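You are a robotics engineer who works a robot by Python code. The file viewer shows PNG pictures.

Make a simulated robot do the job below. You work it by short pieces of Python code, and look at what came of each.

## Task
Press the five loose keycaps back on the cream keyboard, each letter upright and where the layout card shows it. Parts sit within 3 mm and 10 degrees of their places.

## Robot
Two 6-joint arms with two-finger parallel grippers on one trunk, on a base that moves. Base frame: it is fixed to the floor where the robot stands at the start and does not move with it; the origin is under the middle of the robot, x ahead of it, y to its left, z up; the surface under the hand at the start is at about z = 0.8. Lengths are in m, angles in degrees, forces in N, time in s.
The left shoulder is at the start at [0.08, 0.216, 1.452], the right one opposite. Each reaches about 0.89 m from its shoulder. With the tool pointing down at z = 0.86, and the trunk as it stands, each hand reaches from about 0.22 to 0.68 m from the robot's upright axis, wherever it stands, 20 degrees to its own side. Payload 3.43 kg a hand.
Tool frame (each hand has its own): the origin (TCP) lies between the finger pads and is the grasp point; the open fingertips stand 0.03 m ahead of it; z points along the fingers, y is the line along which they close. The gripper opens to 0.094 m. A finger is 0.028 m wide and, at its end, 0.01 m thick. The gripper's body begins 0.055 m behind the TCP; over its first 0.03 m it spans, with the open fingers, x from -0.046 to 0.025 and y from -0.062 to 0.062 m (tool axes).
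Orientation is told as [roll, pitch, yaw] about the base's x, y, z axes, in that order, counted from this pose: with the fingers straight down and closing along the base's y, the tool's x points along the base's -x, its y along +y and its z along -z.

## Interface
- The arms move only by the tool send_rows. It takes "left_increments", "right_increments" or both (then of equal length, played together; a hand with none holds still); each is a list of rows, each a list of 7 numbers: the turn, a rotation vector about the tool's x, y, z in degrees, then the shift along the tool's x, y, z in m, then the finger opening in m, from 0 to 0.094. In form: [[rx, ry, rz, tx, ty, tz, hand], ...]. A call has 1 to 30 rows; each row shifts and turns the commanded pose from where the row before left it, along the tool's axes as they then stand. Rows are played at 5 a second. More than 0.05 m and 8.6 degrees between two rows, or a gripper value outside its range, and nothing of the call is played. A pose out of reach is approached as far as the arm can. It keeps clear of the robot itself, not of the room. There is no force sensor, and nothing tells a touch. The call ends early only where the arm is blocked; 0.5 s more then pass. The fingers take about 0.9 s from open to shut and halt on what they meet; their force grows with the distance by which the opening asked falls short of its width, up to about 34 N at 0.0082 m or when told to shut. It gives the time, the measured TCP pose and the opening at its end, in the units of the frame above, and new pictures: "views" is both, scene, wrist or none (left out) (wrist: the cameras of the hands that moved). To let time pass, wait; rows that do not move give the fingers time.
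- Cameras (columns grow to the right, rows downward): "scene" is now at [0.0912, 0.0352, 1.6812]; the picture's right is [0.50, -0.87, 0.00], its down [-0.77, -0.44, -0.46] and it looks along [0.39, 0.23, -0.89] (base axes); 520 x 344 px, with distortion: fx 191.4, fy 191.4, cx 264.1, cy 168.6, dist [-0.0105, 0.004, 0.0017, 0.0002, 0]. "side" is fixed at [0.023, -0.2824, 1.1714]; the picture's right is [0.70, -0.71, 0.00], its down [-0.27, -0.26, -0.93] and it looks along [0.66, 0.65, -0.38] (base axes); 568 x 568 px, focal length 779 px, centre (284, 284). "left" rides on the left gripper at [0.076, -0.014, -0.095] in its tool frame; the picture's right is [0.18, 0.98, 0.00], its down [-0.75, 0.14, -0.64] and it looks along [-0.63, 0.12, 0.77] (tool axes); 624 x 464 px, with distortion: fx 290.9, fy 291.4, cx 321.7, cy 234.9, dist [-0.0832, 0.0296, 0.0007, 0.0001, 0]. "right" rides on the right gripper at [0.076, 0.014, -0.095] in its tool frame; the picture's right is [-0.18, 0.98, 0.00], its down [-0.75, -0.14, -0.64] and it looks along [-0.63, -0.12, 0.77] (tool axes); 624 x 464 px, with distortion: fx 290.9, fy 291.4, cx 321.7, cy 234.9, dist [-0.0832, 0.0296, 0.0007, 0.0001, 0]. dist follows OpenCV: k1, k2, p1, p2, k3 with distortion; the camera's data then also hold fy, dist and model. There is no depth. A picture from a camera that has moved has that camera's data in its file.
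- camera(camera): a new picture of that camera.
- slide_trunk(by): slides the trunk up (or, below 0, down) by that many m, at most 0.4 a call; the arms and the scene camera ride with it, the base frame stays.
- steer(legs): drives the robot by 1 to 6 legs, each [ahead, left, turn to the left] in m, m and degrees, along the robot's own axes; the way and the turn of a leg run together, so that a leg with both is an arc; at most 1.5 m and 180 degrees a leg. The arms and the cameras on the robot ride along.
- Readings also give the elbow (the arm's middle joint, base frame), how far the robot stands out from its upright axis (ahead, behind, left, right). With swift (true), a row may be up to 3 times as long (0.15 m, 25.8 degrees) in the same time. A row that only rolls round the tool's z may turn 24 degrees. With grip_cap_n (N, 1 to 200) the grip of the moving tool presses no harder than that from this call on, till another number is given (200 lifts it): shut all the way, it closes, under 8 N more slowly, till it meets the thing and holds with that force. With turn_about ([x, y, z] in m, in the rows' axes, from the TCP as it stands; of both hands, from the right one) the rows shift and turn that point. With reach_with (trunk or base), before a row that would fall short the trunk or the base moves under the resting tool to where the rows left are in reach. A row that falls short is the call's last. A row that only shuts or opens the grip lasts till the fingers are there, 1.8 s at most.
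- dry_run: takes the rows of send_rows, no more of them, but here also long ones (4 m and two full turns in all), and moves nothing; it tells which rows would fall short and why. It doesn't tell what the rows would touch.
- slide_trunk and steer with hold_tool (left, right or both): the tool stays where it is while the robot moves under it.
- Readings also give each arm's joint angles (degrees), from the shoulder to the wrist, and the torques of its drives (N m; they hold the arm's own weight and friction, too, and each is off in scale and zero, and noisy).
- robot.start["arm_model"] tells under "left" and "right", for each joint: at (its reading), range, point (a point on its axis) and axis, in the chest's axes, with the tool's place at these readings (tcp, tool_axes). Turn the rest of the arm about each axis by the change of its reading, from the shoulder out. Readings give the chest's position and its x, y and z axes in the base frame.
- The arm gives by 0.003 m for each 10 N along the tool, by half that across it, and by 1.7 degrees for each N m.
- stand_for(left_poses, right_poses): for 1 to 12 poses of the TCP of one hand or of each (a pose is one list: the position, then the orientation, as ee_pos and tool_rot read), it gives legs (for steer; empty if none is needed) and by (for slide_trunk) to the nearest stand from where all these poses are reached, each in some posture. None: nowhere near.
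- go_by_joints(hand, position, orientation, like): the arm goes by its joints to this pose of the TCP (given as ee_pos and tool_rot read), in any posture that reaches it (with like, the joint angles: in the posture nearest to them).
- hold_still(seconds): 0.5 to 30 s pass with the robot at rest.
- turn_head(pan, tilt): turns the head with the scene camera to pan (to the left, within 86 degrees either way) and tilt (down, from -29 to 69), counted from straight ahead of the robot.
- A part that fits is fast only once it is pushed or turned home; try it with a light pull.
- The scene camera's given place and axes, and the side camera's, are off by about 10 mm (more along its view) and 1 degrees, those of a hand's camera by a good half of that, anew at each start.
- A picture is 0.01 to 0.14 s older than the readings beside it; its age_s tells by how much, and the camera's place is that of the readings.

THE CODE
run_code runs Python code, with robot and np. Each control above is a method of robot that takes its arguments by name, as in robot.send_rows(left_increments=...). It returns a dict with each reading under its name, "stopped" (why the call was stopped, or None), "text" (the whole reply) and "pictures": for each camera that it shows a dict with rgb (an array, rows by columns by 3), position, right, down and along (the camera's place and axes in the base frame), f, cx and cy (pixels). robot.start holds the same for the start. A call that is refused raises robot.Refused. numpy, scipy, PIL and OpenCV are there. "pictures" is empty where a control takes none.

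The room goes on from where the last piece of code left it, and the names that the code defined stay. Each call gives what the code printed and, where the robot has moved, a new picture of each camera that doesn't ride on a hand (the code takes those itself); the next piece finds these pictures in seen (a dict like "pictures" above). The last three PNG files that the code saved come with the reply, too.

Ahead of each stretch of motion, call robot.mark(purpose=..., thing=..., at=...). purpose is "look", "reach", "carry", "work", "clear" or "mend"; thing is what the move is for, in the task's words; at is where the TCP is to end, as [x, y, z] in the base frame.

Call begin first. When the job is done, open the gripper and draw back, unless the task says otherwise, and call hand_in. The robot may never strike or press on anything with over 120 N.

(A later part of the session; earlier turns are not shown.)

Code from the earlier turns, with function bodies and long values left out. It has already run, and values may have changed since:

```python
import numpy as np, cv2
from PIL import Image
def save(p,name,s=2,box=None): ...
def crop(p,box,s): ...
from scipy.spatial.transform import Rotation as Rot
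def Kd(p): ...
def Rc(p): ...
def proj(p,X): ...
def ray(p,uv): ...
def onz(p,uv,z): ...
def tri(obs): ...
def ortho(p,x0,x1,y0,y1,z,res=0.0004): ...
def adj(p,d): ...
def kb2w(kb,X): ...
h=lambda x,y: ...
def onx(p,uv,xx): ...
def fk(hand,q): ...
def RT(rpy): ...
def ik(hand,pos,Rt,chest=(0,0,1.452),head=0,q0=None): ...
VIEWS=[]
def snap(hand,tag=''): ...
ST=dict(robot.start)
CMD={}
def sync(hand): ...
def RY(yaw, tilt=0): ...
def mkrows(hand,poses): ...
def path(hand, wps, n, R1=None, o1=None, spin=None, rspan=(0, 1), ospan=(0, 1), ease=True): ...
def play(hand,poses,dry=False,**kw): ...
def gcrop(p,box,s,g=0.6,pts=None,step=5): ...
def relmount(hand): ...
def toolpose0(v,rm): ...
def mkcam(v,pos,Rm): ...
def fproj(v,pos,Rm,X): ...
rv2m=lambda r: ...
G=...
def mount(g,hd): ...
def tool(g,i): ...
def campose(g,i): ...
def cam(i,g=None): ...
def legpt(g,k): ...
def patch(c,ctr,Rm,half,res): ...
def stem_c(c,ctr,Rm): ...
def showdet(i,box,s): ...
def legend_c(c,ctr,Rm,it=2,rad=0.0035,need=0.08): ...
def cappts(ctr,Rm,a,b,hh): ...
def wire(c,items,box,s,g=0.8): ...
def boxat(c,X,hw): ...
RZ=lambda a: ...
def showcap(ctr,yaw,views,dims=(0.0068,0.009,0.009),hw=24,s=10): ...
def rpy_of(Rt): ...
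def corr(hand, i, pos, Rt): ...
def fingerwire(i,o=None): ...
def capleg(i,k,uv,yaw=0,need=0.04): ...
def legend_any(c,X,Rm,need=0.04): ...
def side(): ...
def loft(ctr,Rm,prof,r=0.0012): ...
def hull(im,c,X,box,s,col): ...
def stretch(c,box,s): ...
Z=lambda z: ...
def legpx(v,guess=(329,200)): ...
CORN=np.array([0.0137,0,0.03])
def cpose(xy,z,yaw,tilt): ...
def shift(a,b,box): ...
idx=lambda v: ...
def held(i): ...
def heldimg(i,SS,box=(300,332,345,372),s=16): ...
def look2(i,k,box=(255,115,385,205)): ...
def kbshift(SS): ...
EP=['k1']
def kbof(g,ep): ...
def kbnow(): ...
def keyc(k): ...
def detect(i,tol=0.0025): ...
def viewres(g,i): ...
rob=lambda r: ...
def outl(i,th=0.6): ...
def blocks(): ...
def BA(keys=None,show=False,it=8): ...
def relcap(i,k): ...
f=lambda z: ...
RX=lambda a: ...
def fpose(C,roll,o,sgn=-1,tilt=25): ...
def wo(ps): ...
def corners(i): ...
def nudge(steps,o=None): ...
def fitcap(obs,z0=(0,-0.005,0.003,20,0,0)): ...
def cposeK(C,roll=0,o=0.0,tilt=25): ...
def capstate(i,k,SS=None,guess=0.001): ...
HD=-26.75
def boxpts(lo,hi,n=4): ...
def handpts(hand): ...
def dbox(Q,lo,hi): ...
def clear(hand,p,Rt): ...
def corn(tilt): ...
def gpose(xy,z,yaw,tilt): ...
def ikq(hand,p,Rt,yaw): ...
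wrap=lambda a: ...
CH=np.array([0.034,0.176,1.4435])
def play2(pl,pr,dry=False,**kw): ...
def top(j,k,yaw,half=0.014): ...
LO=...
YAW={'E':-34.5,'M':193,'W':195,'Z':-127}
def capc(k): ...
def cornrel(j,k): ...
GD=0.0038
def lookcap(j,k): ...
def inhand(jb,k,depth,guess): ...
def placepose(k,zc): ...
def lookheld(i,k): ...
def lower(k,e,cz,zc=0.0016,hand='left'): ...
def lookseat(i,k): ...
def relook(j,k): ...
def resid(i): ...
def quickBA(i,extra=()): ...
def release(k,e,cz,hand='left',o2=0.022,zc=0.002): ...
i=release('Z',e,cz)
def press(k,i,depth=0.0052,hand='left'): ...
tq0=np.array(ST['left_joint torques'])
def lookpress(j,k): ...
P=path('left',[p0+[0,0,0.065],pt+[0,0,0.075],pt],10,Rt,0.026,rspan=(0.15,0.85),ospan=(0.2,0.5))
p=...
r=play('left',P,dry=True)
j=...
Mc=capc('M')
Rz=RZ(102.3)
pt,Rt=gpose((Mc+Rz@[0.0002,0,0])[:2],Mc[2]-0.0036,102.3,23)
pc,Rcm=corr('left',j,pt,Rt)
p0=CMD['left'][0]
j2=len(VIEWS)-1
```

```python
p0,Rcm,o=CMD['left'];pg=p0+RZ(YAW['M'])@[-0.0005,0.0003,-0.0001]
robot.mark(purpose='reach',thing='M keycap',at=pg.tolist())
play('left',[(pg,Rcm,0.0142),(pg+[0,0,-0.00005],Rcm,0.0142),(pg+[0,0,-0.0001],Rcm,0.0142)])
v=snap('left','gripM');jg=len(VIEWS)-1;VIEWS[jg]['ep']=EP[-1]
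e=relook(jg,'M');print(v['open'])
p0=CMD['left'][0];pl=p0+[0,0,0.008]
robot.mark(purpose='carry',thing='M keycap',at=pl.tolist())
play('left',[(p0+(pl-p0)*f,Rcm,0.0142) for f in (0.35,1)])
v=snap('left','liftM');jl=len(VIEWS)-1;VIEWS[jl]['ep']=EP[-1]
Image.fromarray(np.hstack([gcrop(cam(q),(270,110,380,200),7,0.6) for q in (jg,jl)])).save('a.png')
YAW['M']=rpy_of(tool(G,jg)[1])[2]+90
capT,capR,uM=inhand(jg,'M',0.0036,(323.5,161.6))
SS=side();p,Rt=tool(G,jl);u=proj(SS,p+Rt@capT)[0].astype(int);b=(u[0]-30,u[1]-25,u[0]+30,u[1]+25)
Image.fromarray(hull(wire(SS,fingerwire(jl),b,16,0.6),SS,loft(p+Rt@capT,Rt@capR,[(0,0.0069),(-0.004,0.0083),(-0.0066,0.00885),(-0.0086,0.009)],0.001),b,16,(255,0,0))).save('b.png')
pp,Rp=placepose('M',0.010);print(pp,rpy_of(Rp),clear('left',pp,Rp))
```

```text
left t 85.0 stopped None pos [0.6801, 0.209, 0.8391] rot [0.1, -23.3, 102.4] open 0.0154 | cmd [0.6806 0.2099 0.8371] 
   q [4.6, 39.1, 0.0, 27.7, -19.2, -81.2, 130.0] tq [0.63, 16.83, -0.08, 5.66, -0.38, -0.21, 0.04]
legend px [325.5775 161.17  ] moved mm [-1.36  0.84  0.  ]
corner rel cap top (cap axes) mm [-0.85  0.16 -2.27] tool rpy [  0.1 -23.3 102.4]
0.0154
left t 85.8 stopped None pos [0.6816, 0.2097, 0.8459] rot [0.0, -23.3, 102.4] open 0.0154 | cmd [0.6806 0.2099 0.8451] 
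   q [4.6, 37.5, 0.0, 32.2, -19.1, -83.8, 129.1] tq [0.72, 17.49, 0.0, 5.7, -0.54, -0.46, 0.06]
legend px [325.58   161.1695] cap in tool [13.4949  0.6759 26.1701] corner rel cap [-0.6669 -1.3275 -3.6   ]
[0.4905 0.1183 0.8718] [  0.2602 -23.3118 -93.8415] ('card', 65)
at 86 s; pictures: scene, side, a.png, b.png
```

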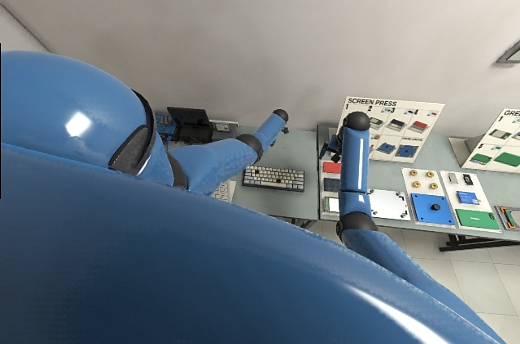

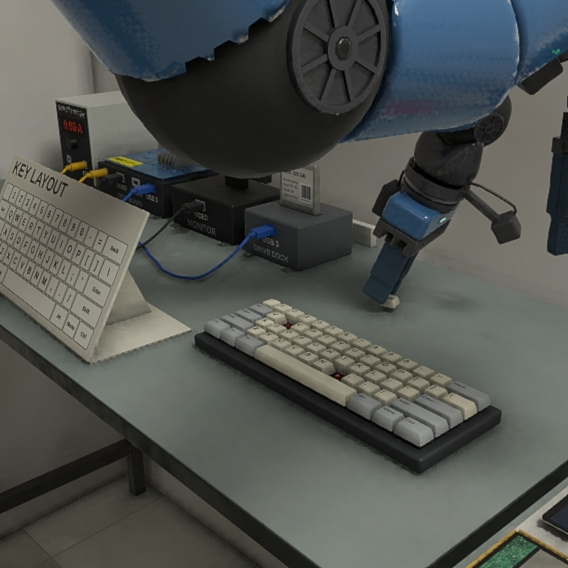

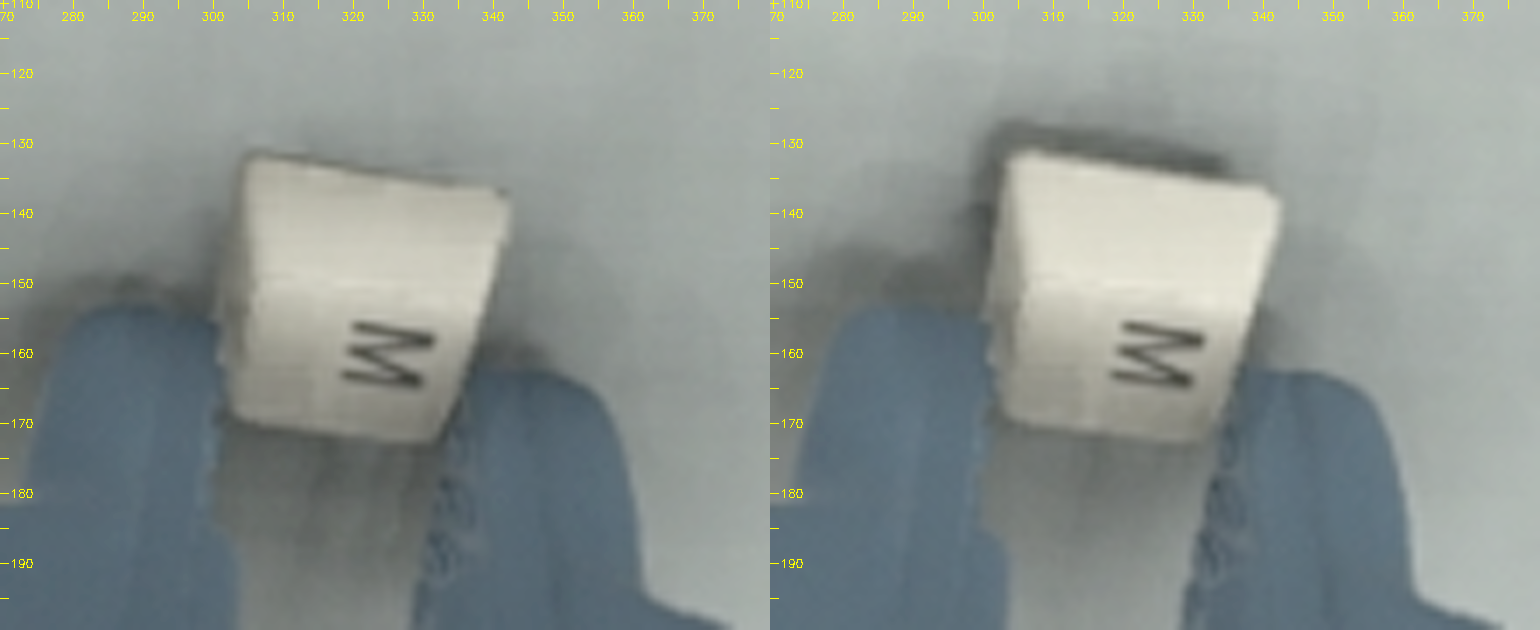

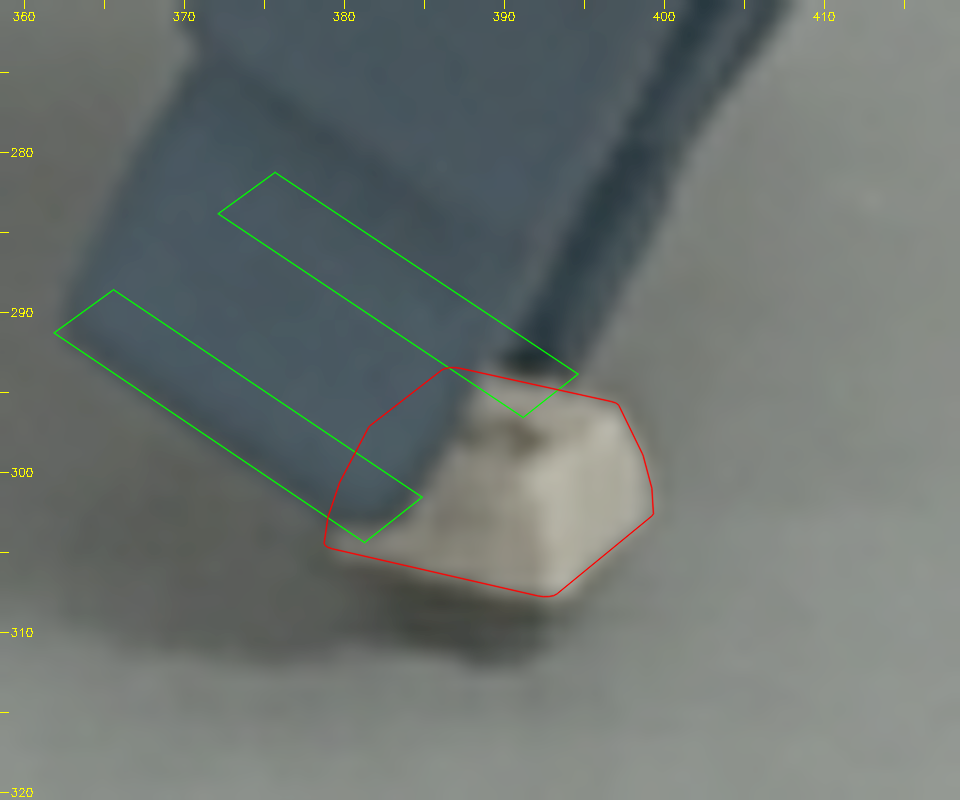

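```python
def path2(hand,wps,n,R1,o1,spin,ra=0.15,rspan=(0,1)):
    P=path(hand,wps,n,R1,o1,spin=spin);Ra=CMD[hand][1]
    rest=Rot.from_matrix((RZ(spin)@Ra).T@R1).as_rotvec();v=1/(1-ra)
    ez=lambda u:v*u*u/(2*ra) if u<ra else (1-v*(1-u)**2/(2*ra) if u>1-ra else v*(u-ra/2))
    out=[]
    for k,(p,_,o) in enumerate(P):
        ur=ez(np.clip(((k+1)/n-rspan[0])/(rspan[1]-rspan[0]),0,1));out.append((p,RZ(spin*ur)@Ra@Rot.from_rotvec(rest*ur).as_matrix(),o))
    return out
def show(P,hand='left'):
    pv=CMD[hand];o=[]
    for p,Rt,_ in P:
        o.append((np.round((p+Rt@CORN)*1000).astype(int).tolist(),int(rpy_of(Rt)[2]),clear(hand,p,Rt),round(float(np.degrees(Rot.from_matrix(pv[1].T@Rt).magnitude())),1)));pv=(p,Rt)
    for q in o:print(*q)
capT,capR,uM=inhand(jg,'M',0.003,(325.5,161.2))
pp,Rp=placepose('M',0.010);p0=CMD['left'][0]
sp=(rpy_of(Rp)[2]-rpy_of(CMD['left'][1])[2]);print(sp)
P=path2('left',[p0+[0,0,0.07],pp+[0,0,0.06],pp],27,Rp,0.0142,sp,ra=0.12)
show(P)
r=play('left',P,dry=True)
if 'every row is in reach' in r['text']:
    robot.mark(purpose='carry',thing='M keycap',at=pp.tolist())
    play('left',P)
    v=snap('left','hoverM');i=len(VIEWS)-1;print(detect(i,0.004));quickBA(i);print(detect(i));quickBA(i)
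    e,cz=relcap(i,'M')
    c=cam(i);p,Rt=tool(G,i);X=p+Rt@(capT+capR@LO['M']);r=legend_any(c,X,Rt@capR);print('legend now',r[0],'was',uM)
    lookheld(i,'M');save(v,'c.png',2)
```

```text
legend px [325.5789 161.1675] cap in tool [13.1143  0.7587 26.9876] corner rel cap [-0.7517 -0.6546 -3.    ]
-196.33665756644555
[681, 209, 813] 101 ('wall', 92) 1.3
[681, 209, 816] 97 ('wall', 95) 3.8
[680, 209, 820] 91 ('wall', 102) 6.4
[678, 208, 827] 82 ('wall', 103) 8.2
[674, 206, 834] 74 ('wall', 105) 8.3
[668, 203, 841] 66 ('wall', 112) 8.3
[659, 199, 849] 58 ('wall', 122) 8.3
[649, 194, 855] 49 ('wall', 134) 8.3
[639, 190, 860] 41 ('wall', 149) 8.3
[628, 185, 864] 33 ('card', 159) 8.3
[617, 180, 868] 24 ('card', 151) 8.3
[606, 174, 871] 16 ('card', 144) 8.3
[595, 169, 873] 8 ('card', 139) 8.3
[584, 164, 874] 0 ('card', 135) 8.3
[573, 159, 875] -8 ('card', 133) 8.3
[561, 153, 876] -16 ('card', 130) 8.3
[550, 148, 875] -24 ('card', 118) 8.3
[539, 143, 874] -32 ('card', 108) 8.3
[528, 138, 872] -41 ('card', 97) 8.3
[517, 132, 869] -49 ('card', 88) 8.3
[507, 128, 864] -57 ('card', 80) 8.3
[500, 124, 859] -65 ('card', 72) 8.3
[494, 122, 853] -74 ('card', 69) 8.3
[492, 120, 847] -82 ('card', 67) 8.2
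[491, 120, 843] -88 ('card', 64) 6.4
[491, 120, 840] -92 ('card', 64) 3.8
[491, 120, 839] -93 ('card', 65) 1.3
every row is in reach
left t 91.7 stopped None pos [0.4908, 0.1201, 0.8737] rot [0.4, -23.5, -94.2] open 0.0153 | cmd [0.4905 0.119  0.8718] 
   q [2.6, -5.6, 0.0, 99.1, 22.0, -85.0, -70.2] tq [1.15, 6.32, 0.02, 6.99, 0.29, -0.09, 0.02]
('567890TYUIOGHJKVB', '')
fit rms px 0.51 n 17 d [ 0.49  1.   -0.5   0.1   0.09 -0.32]
('567890TYUIOGHJKVB', '')
fit rms px 0.51 n 17 d [ 0.49  1.   -0.51  0.09  0.08 -0.33]
cap rel socket mm [ 0.49  2.35 14.32] corner z 11.33 cap rpy [-0.2  -0.13 -0.35]
legend now [325.8636 160.1155] was [325.5789 161.1675]
at 92 s; pictures: scene, side, a.png, b.png, c.png
```

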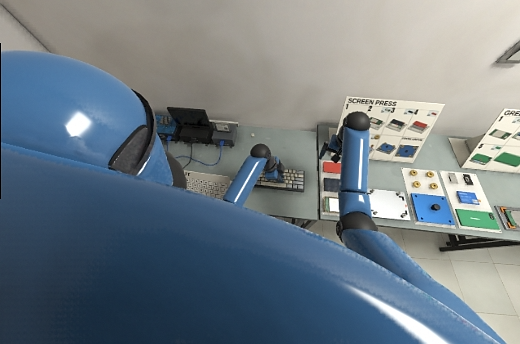

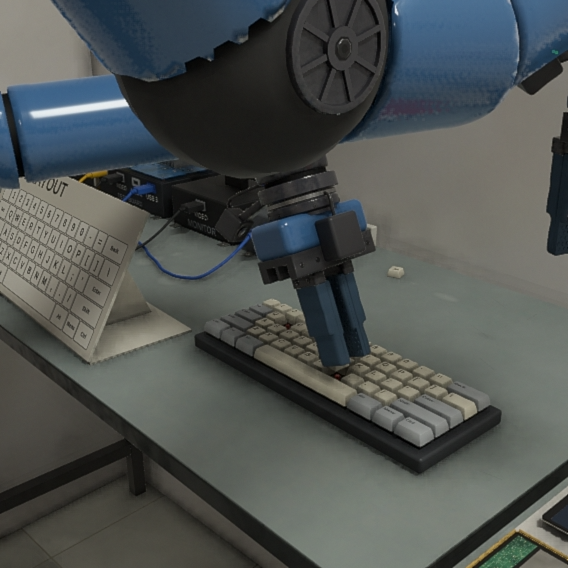

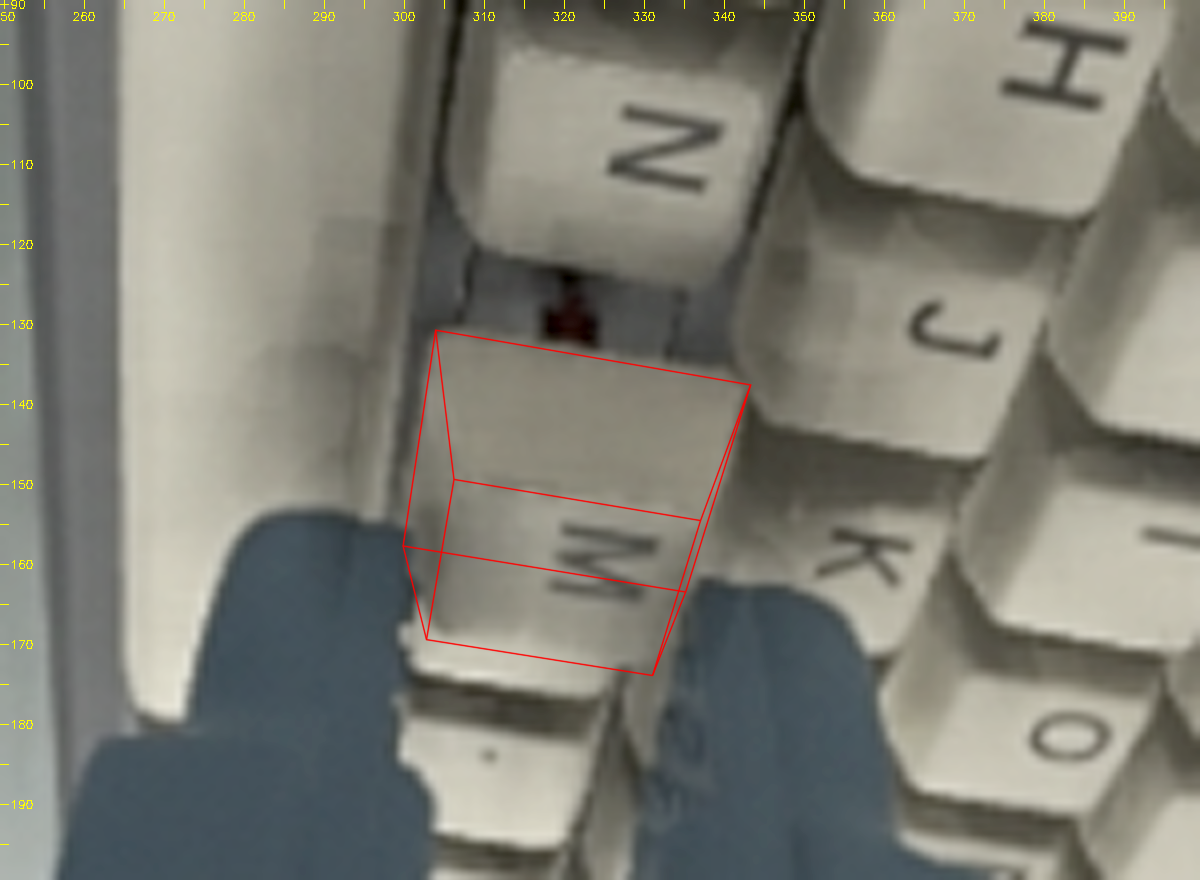

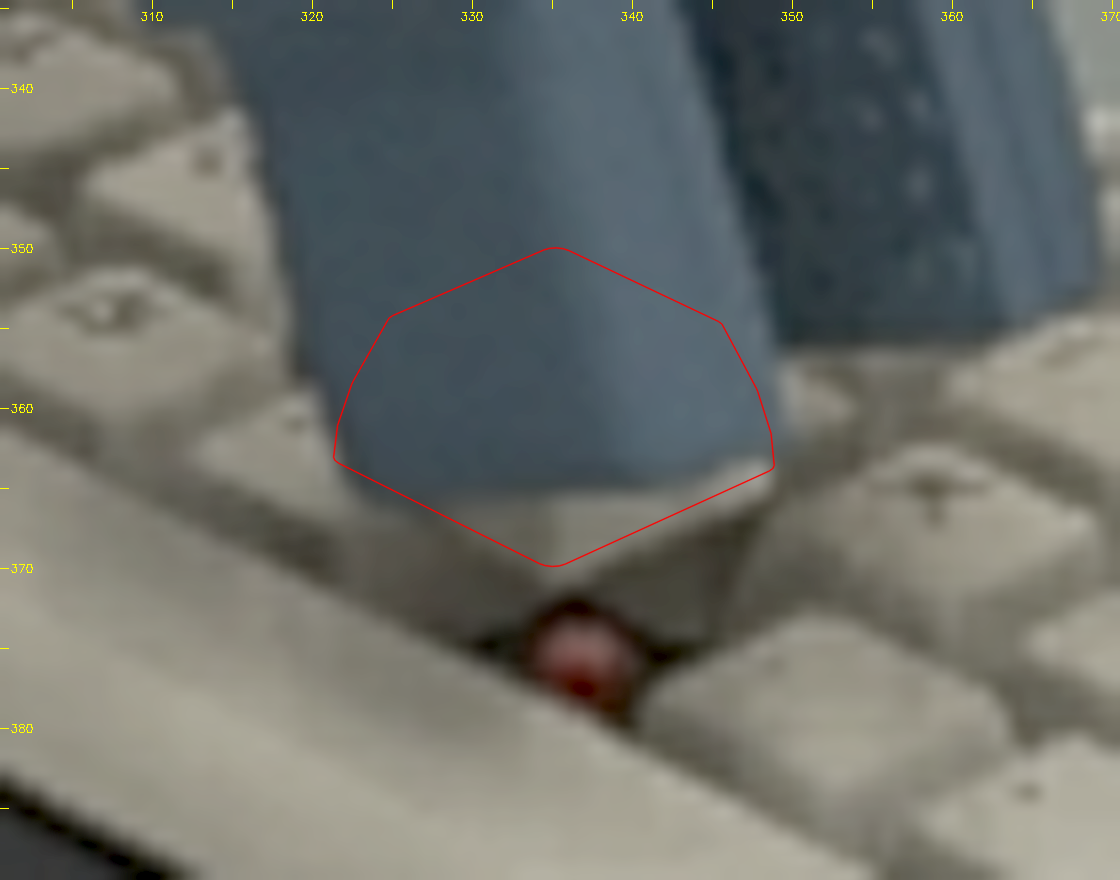

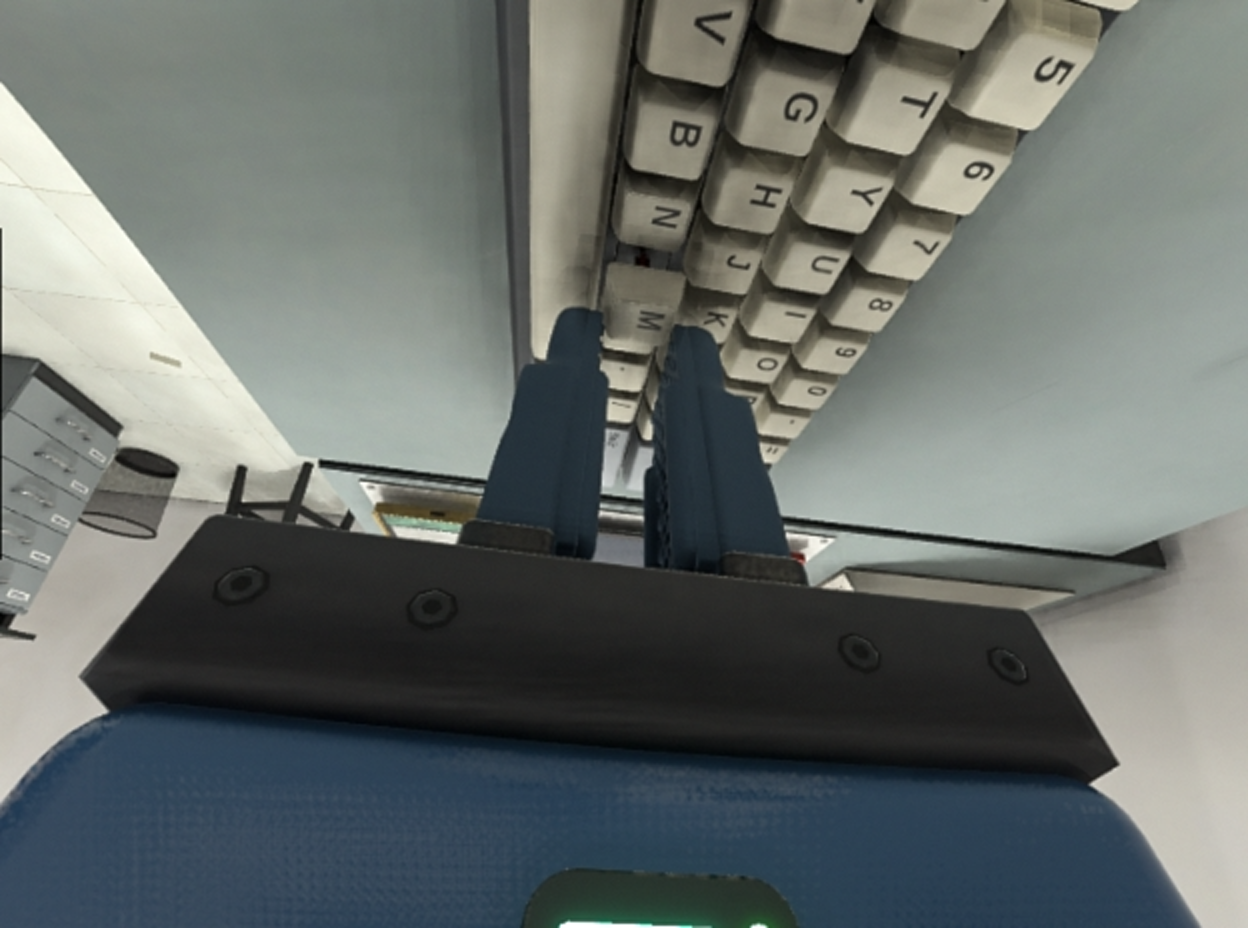

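```python
capT=capT+Rt.T@np.array([0,0.0001,-0.0002])
e,cz=relcap(i,'M');e2=e*[1,0.85,1]
robot.mark(purpose='carry',thing='M keycap',at=(CMD['left'][0]-np.r_[e2[:2],cz-0.0025]).tolist())
i,e,cz=lower('M',e2,cz,zc=0.0027)
c=cam(i);p,Rt=tool(G,i);X=p+Rt@(capT+capR@LO['M']);r=legend_any(c,X,Rt@capR);print('legend now',r[0],'was',uM);resid(i)
lookheld(i,'M')
```

```text
cap rel socket mm [ 0.49  2.45 14.12] corner z 11.33 cap rpy [-0.2  -0.13 -0.35]
left t 92.6 stopped None pos [0.4895, 0.1162, 0.8637] rot [0.3, -23.5, -94.3] open 0.0153 | cmd [0.49   0.1169 0.8632] 
   q [2.0, -5.5, 0.0, 97.1, 21.9, -83.1, -70.3] tq [0.64, 5.87, -0.02, 7.21, 0.25, 0.1, 0.03]
fit rms px 0.62 n 7 d [ 0.07  2.59  0.21 -0.69 -0.01 -0.48]
cap rel socket mm [-0.76 -0.5   4.32] corner z 1.53 cap rpy [-0.21 -0.09 -0.35]
legend now [325.8402 160.099 ] was [325.5789 161.1675]
{'5': [0.0, -0.0], '7': [0.1, 0.1], 'T': [-0.1, 0.0], 'O': [1.3, -1.2], 'G': [1.3, 0.3], 'J': [-0.8, -0.1], 'V': [-0.2, 0.0]}
at 93 s; pictures: scene, side, a.png, b.png
```

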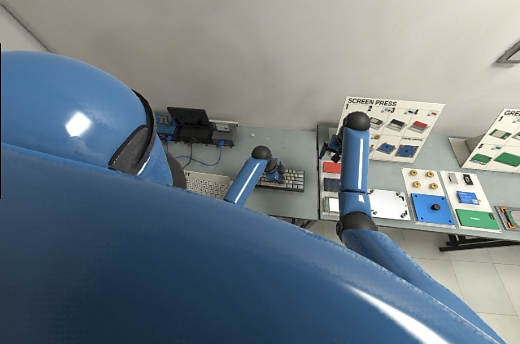

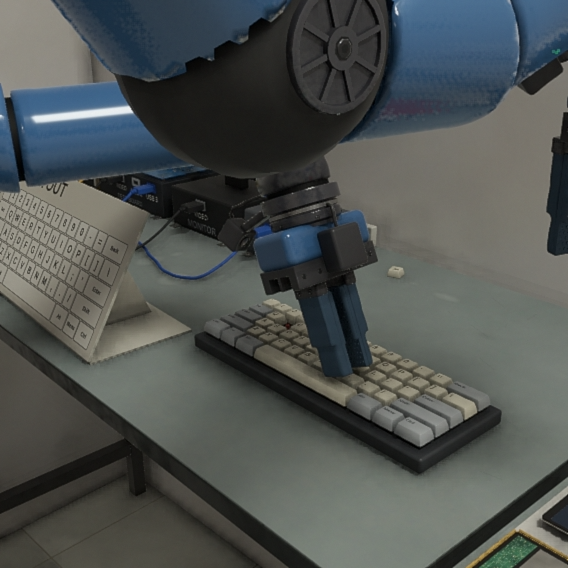

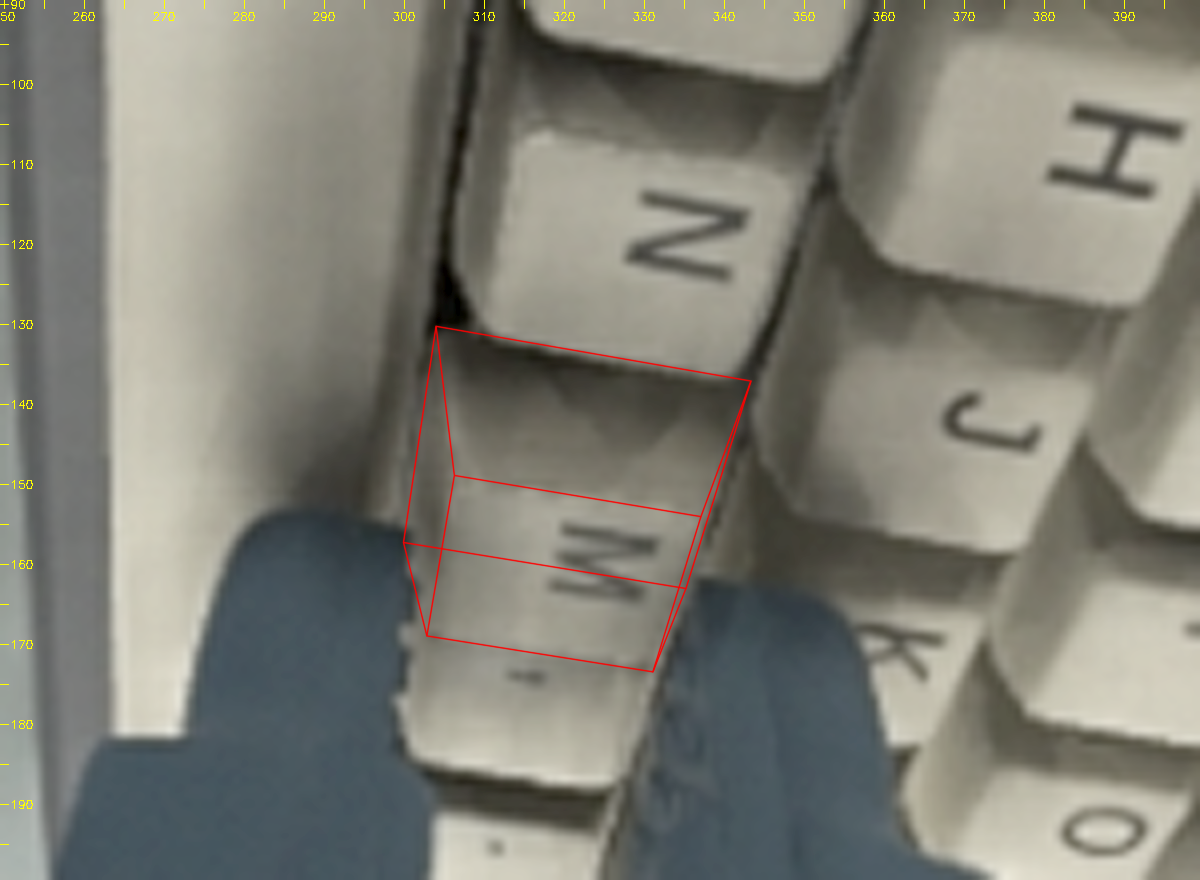

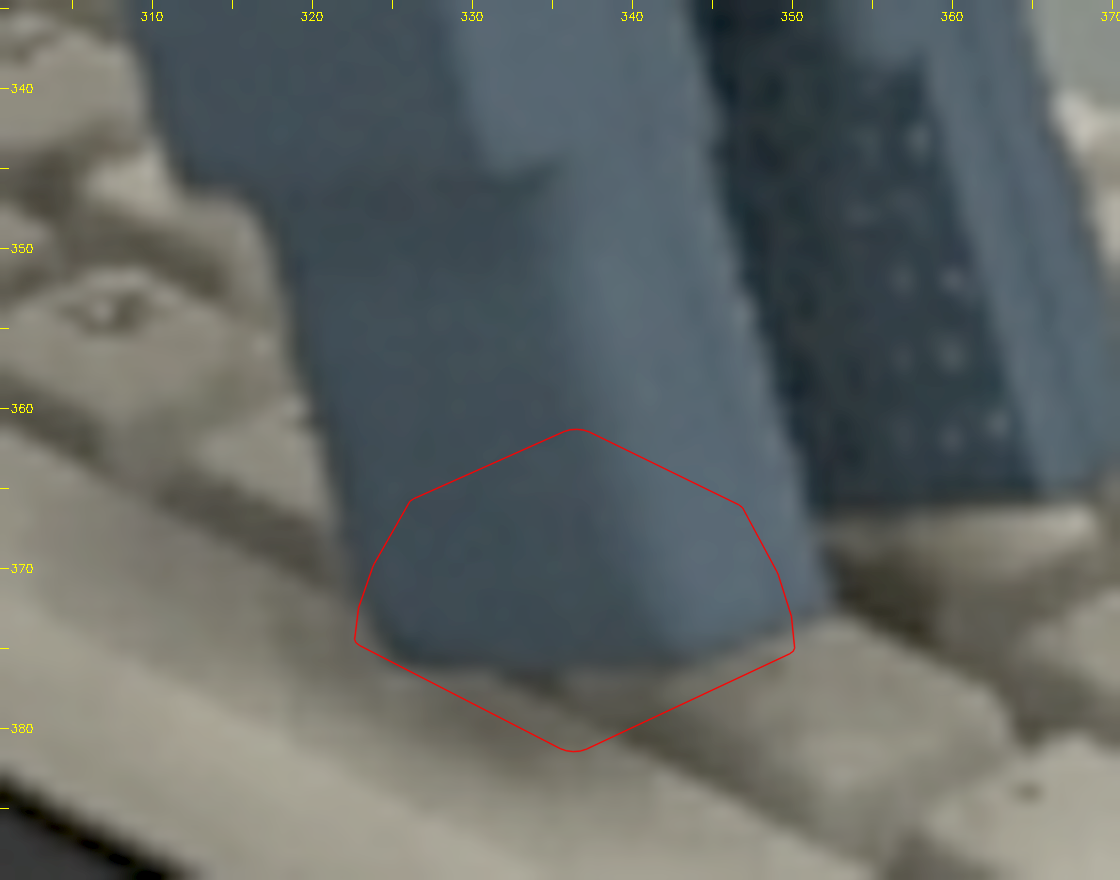

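```python
print(detect(i));quickBA(i);resid(i);e,cz=relcap(i,'M')
def lower(k,e,cz,zc=0.0025,hand='left'):
    pc,Rcm,o=CMD[hand];tgt=pc-np.r_[e[:2],cz-zc];dz=cz-zc
    play(hand,[(tgt+[0,0,dz*f],Rcm,o) for f in (0.6,0.25,0.06,0)])
    v=snap(hand,'low'+k);i=len(VIEWS)-1;detect(i,0.004);quickBA(i);detect(i);quickBA(i);e,cz=relcap(i,k);return i,e,cz
```

```text
('567890TYUIOGHJVB', '')
fit rms px 0.49 n 16 d [ 0.17  2.43 -0.11  0.55 -0.03  0.02]
{'5': [-0.2, -0.1], '6': [0.1, 0.1], '7': [0.0, -0.2], '8': [-0.1, 0.1], '9': [-0.1, -0.0], '0': [-0.0, 0.2], 'T': [-0.2, -0.1], 'Y': [0.3, 0.2], 'U': [-0.0, 0.4], 'I': [0.1, 0.2], 'O': [1.4, -1.6], 'G': [1.3, 0.1], 'H': [-0.0, 0.0], 'J': [-0.6, -0.4], 'V': [-0.0, 0.0], 'B': [-0.0, -0.0]}
cap rel socket mm [-0.67 -0.61  4.01] corner z 1.22 cap rpy [-0.14 -0.09 -0.32]
at 93 s; pictures: none, as the robot has not moved
```

```python
i=release('M',e*1.1,cz,zc=0.0023)
print(detect(i));quickBA(i);relcap(i,'M')
lookseat(i,'M');print(kbshift(side()))
```

```text
left t 93.7 stopped None pos [0.4906, 0.1163, 0.8647] rot [0.4, -23.6, -94.1] open 0.0222 | cmd [0.4906 0.1175 0.8644] 
   q [2.2, -5.4, 0.0, 97.4, 22.0, -83.5, -70.4] tq [0.79, 6.41, 0.07, 7.11, 0.25, 0.02, 0.04]
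fit rms px 0.62 n 5 d [-0.47  2.08 -0.4  -0.73 -0.15 -1.26]
cap rel socket mm [0.46 0.46 6.1 ] corner z 3.3 cap rpy [-0.27 -0.14 -0.29]
('567890TYUIOGHJVB', '')
fit rms px 0.5 n 16 d [-0.42  1.93 -0.76  0.93  0.13 -1.28]
cap rel socket mm [0.49 0.35 5.74] corner z 2.94 cap rpy [-0.18 -0.12 -0.29]
legend px [324.3888 150.2191] None
  if flush: [ 2.2168  2.2617 -0.0042]
[(array([0.4736, 0.2523, 0.82  ]), array([0.0001, 0.0004, 0.    ])), (array([ 0.4844, -0.0044,  0.82  ]), array([-0.0003, -0.    ,  0.    ]))]
at 94 s; pictures: scene, side, a.png, b.png
```

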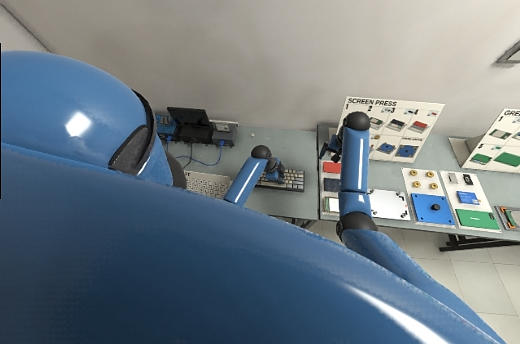

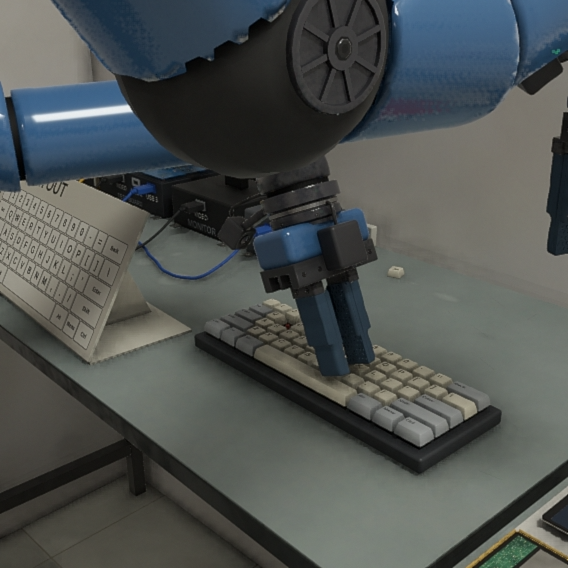

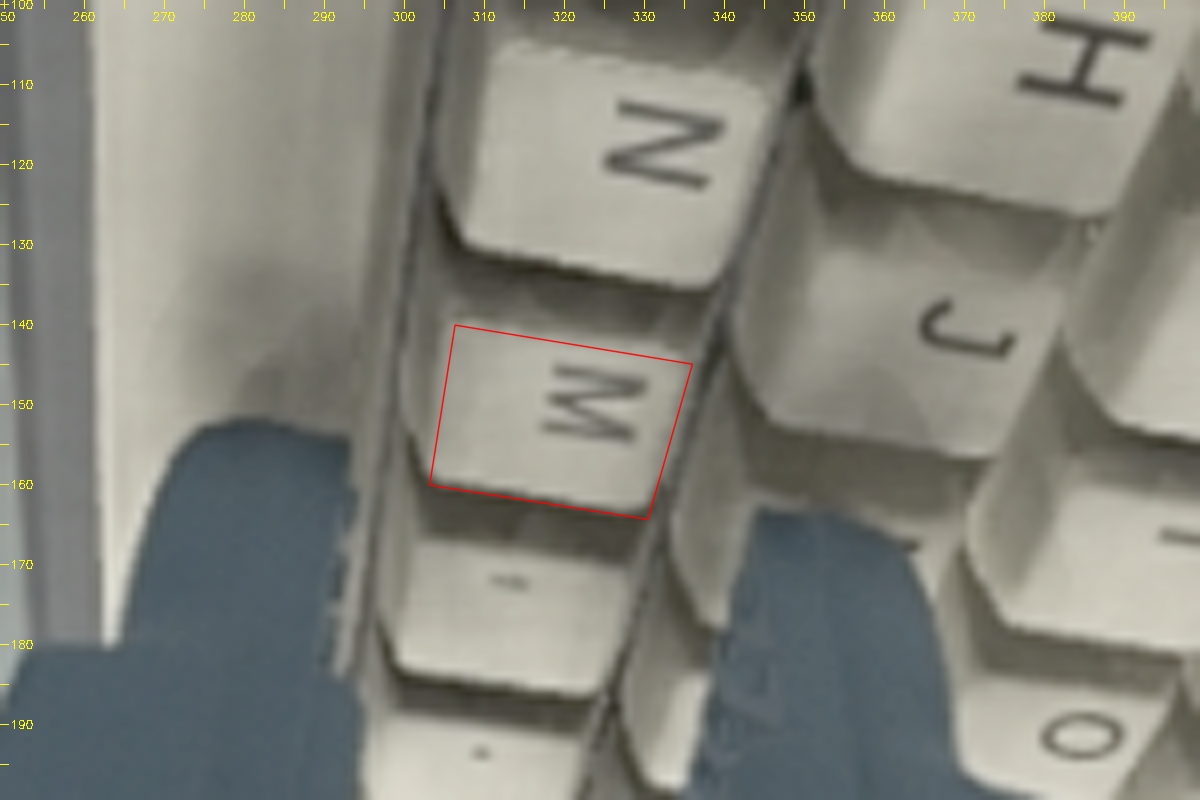

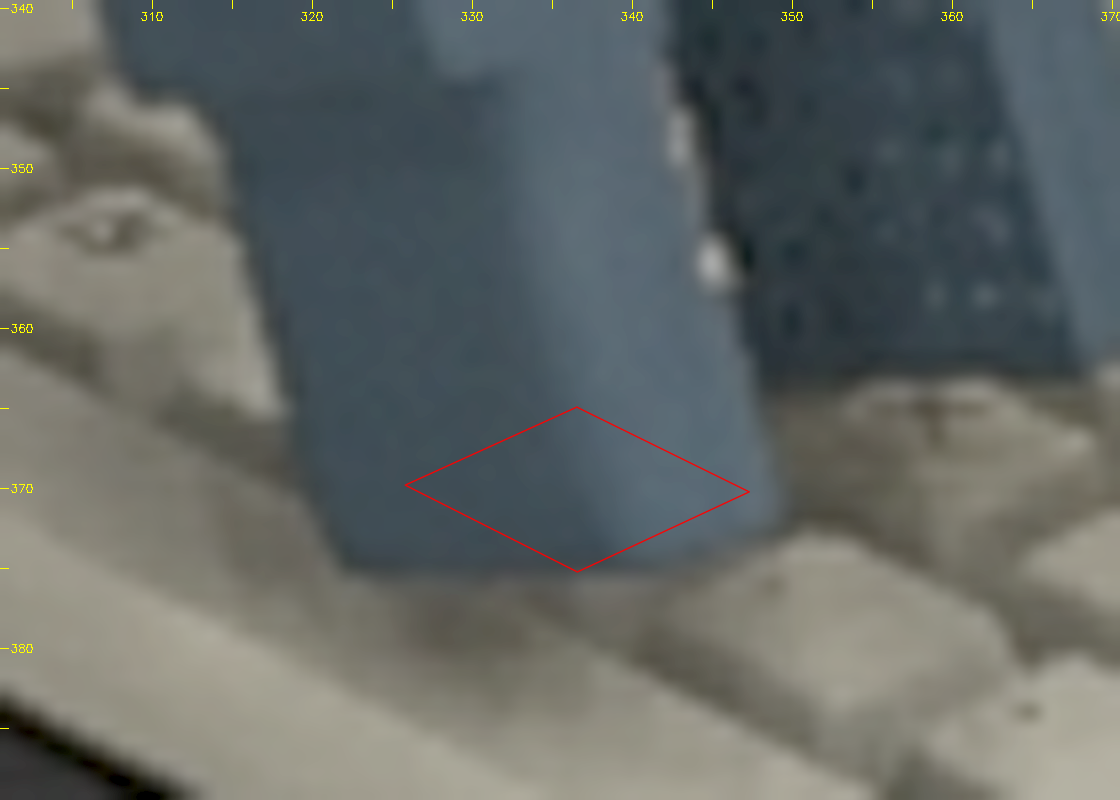

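```python
tq0=np.array(ST['left_joint torques'])
r=press('M',i)
v=snap('left','pressM');j=len(VIEWS)-1;detect(j,0.004);quickBA(j);print(detect(j));quickBA(j)
p,Rt=tool(G,j);print('corner rel M',(p+Rt@CORN-keyc('M'))*1000,'dtq',np.array(ST['left_joint torques'])-tq0)
lookpress(j,'M')
print({k:ST[k] for k in ST if 'chest' in k},CH,HD)
Wc=capc('W');print(Wc)
for tl in (23,20):
    pt,Rt=gpose(Wc[:2],0.8083-GD,15,tl);print(tl,clear('left',pt,Rt),ikq('left',pt,Rt,15)[0])
    for dx,dz,yw in ((0,0.002,-183.5),(0,0.010,-183.5),(0,0.02,-183.5),(0.02,0.025,-170),(0.05,0.03,-150)):
        pt,Rt=gpose(keyc('W')[:2]+[dx,0],0.829+dz,yw,tl);q=ikq('left',pt,Rt,yw);print('  ',dx,dz,yw,clear('left',pt,Rt),np.round(q[0],1),round(q[1],4))
```

```text
left t 95.3 stopped None pos [0.4902, 0.1183, 0.8627] rot [0.5, -23.6, -94.2] open 0.0 | cmd [0.4905 0.1186 0.8562] 
   q [2.5, -5.3, 0.0, 96.6, 22.1, -82.8, -70.9] tq [1.42, 3.2, 0.0, 2.63, -0.75, 0.33, -0.05]
fit rms px 0.51 n 18 d [ 0.27  1.76 -0.41  1.19 -0.89 -1.07]
('567890TYUIOPGHJKVB', '')
fit rms px 0.51 n 18 d [ 0.27  1.76 -0.41  1.19 -0.89 -1.06]
corner rel M [-0.0488  0.3774  0.2999] dtq [ 0.63 -3.21 -0.07 -4.48 -1.    0.31 -0.09]
(array([ 0.4844, -0.0044,  0.82  ]), array([-0.0003, -0.    ,  0.    ]))
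{'chest position': [0.0326, 0.1759, 1.4436], 'chest axes': [[0.893, -0.45, 0.0013], [0.45, 0.893, 0.0004], [-0.0013, 0.0002, 1.0]]} [0.034  0.176  1.4435] -26.75
[0.7741 0.2676 0.8083]
23 ('wall', 33) [ 16.9556  28.4211   0.      46.8338 -11.5679 -54.7593  29.7747]
   0 0.002 -183.5 ('card', 81) [  11.8   11.9    0.    76.8    4.8 -111.2 -167.7] 0.0
   0 0.01 -183.5 ('card', 81) [  11.8   11.7    0.    78.5    4.8 -112.7 -167.6] 0.0
   0 0.02 -183.5 ('card', 82) [  11.8   11.6    0.    80.5    4.9 -114.6 -167.4] 0.0
   0.02 0.025 -170 ('card', 90) [  14.8   13.9    0.    78.2    9.2 -113.4 -156. ] 0.0
   0.05 0.03 -150 ('hdd', 70) [  18.5   16.6    0.    75.3   14.9 -109.7 -138.9] 0.0
20 ('wall', 28) [ 17.5038  30.8882   0.      43.3486  -9.716  -56.2833  28.3706]
   0 0.002 -183.5 ('card', 77) [  11.5    9.9    0.    80.2    4.2 -109.7 -167.5] 0.0
   0 0.01 -183.5 ('card', 76) [  11.5    9.7    0.    81.8    4.3 -111.1 -167.4] 0.0
   0 0.02 -183.5 ('card', 77) [  11.5    9.6    0.    83.8    4.3 -113.  -167.2] 0.0
   0.02 0.025 -170 ('card', 86) [  14.2   12.     0.    81.5    8.1 -111.9 -155.6] 0.0
   0.05 0.03 -150 ('hdd', 77) [  17.6   14.9    0.    78.4   13.2 -108.6 -138.3] 0.0
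at 95 s; pictures: scene, side, a.png
```

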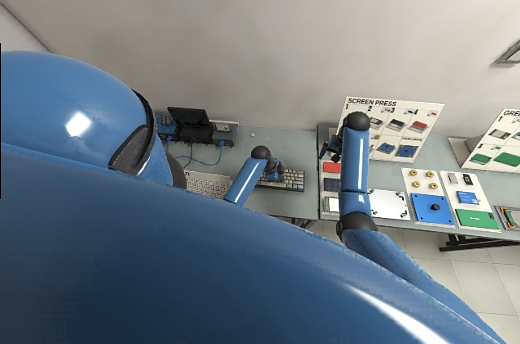

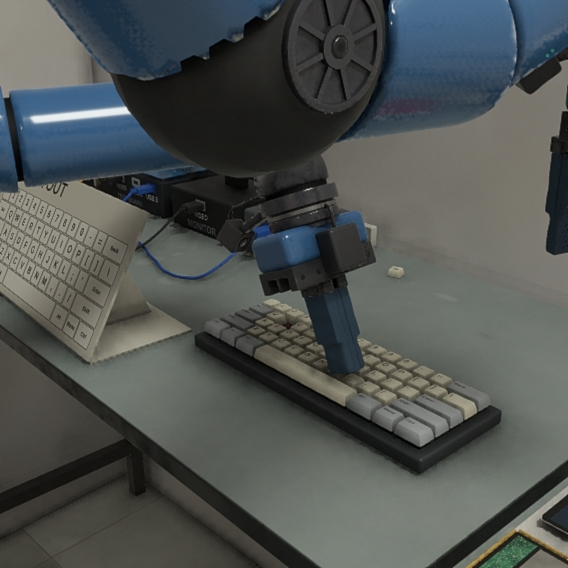

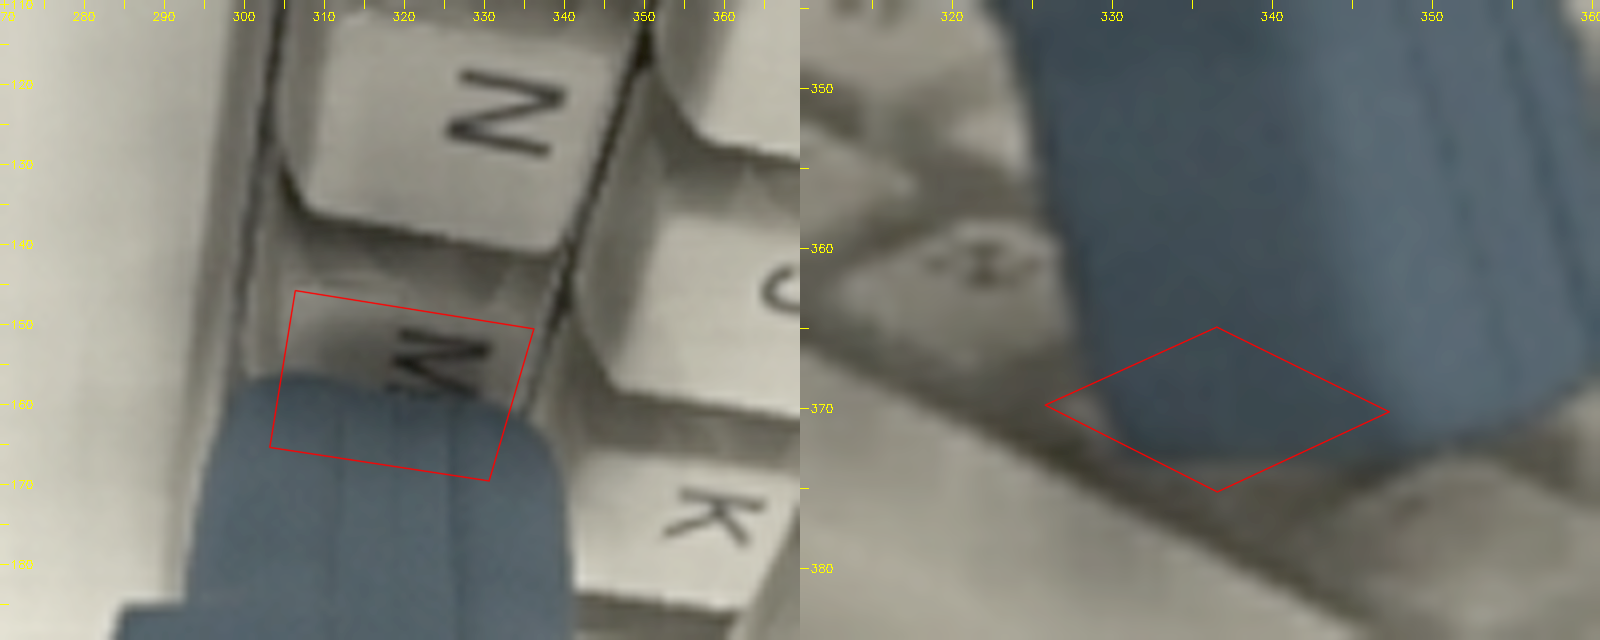

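```python
TW=22
seq=[gpose(keyc('M')[:2],0.86,-94,23),gpose((0.65,0.19),0.87,-40,TW),gpose(Wc[:2],0.83,15,TW),gpose(Wc[:2],0.8045,15,TW),gpose((0.74,0.24),0.84,-15,TW),gpose((0.67,0.21),0.855,-70,TW),gpose((0.60,0.21),0.858,-125,TW),gpose((0.555,0.222),0.852,-168,TW),gpose(keyc('W')[:2],0.845,-183.5,TW),gpose(keyc('W')[:2],0.839,-183.5,TW),gpose(keyc('W')[:2],0.831,-183.5,TW),gpose(keyc('W')[:2],0.824,-183.5,TW)]
for p,Rt in seq:print(np.round(p,3),clear('left',p,Rt))
r=play('left',[(p,Rt,0.0142) for p,Rt in seq],dry=True)
pt,Rt=gpose(Wc[:2],Wc[2]+0.004,15,TW);p0=CMD['left'][0]
sp=15-rpy_of(CMD['left'][1])[2]
P=path2('left',[p0+[0,0,0.085],pt+[-0.01,-0.005,0.08],pt],18,Rt,0.026,sp,ra=0.15,rspan=(0.1,0.97))
P=[(p,R_,0.0 if k<4 else 0.026) for k,(p,R_,o) in enumerate(P)]
show(P);r=play('left',P,dry=True)
```

```text
[0.491 0.119 0.893] ('card', 70)
[0.651 0.189 0.903] ('card', 109)
[0.776 0.268 0.863] ('wall', 32)
[0.776 0.268 0.837] ('wall', 32)
[0.741 0.24  0.873] ('wall', 66)
[0.671 0.209 0.888] ('dock', 90)
[0.599 0.209 0.891] ('hdd', 78)
[0.554 0.222 0.885] ('card', 89)
[0.535 0.227 0.878] ('card', 80)
[0.535 0.227 0.872] ('card', 79)
[0.535 0.227 0.864] ('card', 80)
[0.535 0.227 0.857] ('card', 81)
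every row is in reach
[491, 119, 826] -93 ('card', 65) 0.0
[493, 120, 835] -93 ('card', 65) 0.1
[500, 124, 848] -91 ('card', 64) 2.4
[515, 132, 860] -85 ('card', 64) 5.9
[537, 144, 870] -77 ('card', 66) 8.1
[560, 156, 876] -69 ('card', 69) 8.2
[584, 169, 879] -60 ('card', 75) 8.2
[608, 181, 880] -52 ('card', 83) 8.2
[632, 194, 879] -44 ('card', 94) 8.2
[656, 207, 877] -36 ('card', 107) 8.2
[680, 219, 873] -28 ('hdd', 104) 8.2
[703, 231, 868] -20 ('hdd', 86) 8.2
[726, 243, 859] -11 ('hdd', 70) 8.2
[747, 254, 848] -3 ('hdd', 58) 8.2
[763, 262, 836] 4 ('hdd', 51) 8.2
[771, 266, 824] 11 ('wall', 39) 6.8
[774, 267, 815] 14 ('wall', 32) 3.3
[774, 268, 812] 15 ('wall', 32) 0.4
every row is in reach
at 95 s; pictures: scene, side
```

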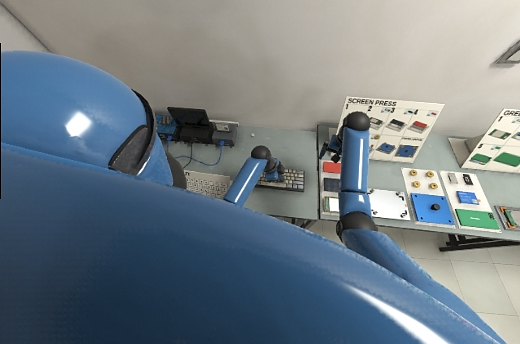

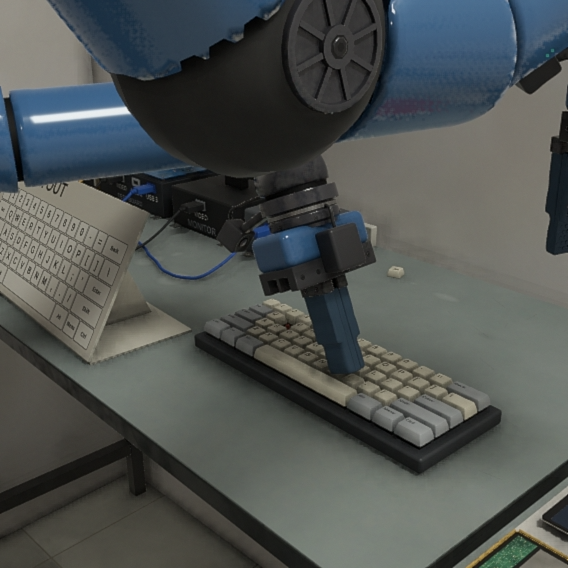

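```python
P=path2('left',[p0+[0,0,0.05],p0+[0,0,0.075],pt+[-0.01,-0.005,0.085],pt],18,Rt,0.026,sp,ra=0.15,rspan=(0.1,0.97))
P=[(p,R_,0.0 if k<3 else (0.013 if k==3 else 0.026)) for k,(p,R_,o) in enumerate(P)]
print([np.round((p+R_@CORN)*1000,1).tolist() for p,R_,o in P[:4]],min(clear('left',p,R_)[1] for p,R_,o in P))
robot.mark(purpose='reach',thing='W keycap',at=pt.tolist())
play('left',P)
v=snap('left','toW');j=len(VIEWS)-1;print(detect(j,0.004))
if len(VIEWS[j]['leg'])>3:quickBA(j)
e=relook(j,'W')
ims=[]
for yaw in (192,195,198):
    a=np.ascontiguousarray(patch(cam(j),np.r_[G['cW'],G['zcap'][0]]-RZ(yaw)@LO['W'],RZ(yaw),0.014,0.00007)[0]);n=a.shape[0]
    for d in(-100,100):
        cv2.line(a,(n//2+d,0),(n//2+d,n),(255,0,0),1);cv2.line(a,(0,n//2+d),(n,n//2+d),(255,0,0),1)
    ims.append(a)
Image.fromarray(np.hstack(ims)).save('c.png')
lookcap(j,'W')
```

```text
[[490.6, 119.3, 826.4], [490.9, 119.4, 835.7], [494.2, 121.2, 850.7], [507.6, 128.3, 865.8]] 32
left t 99.3 stopped None pos [0.7768, 0.266, 0.8449] rot [0.1, -21.9, 14.9] open 0.0258 | cmd [0.7755 0.268  0.8453] 
   q [17.1, 28.4, 0.0, 48.9, -10.7, -57.7, 28.8] tq [0.63, 16.39, 0.03, 7.16, -0.3, 0.25, -0.02]
('', '')
legend px [319.2593 148.5598] moved mm [ 0.37 -0.35  0.  ]
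corner rel cap top (cap axes) mm [0.09 1.04 4.11] tool rpy [  0.1 -21.9  14.9]
at 99 s; pictures: scene, side, c.png, a.png, b.png
```

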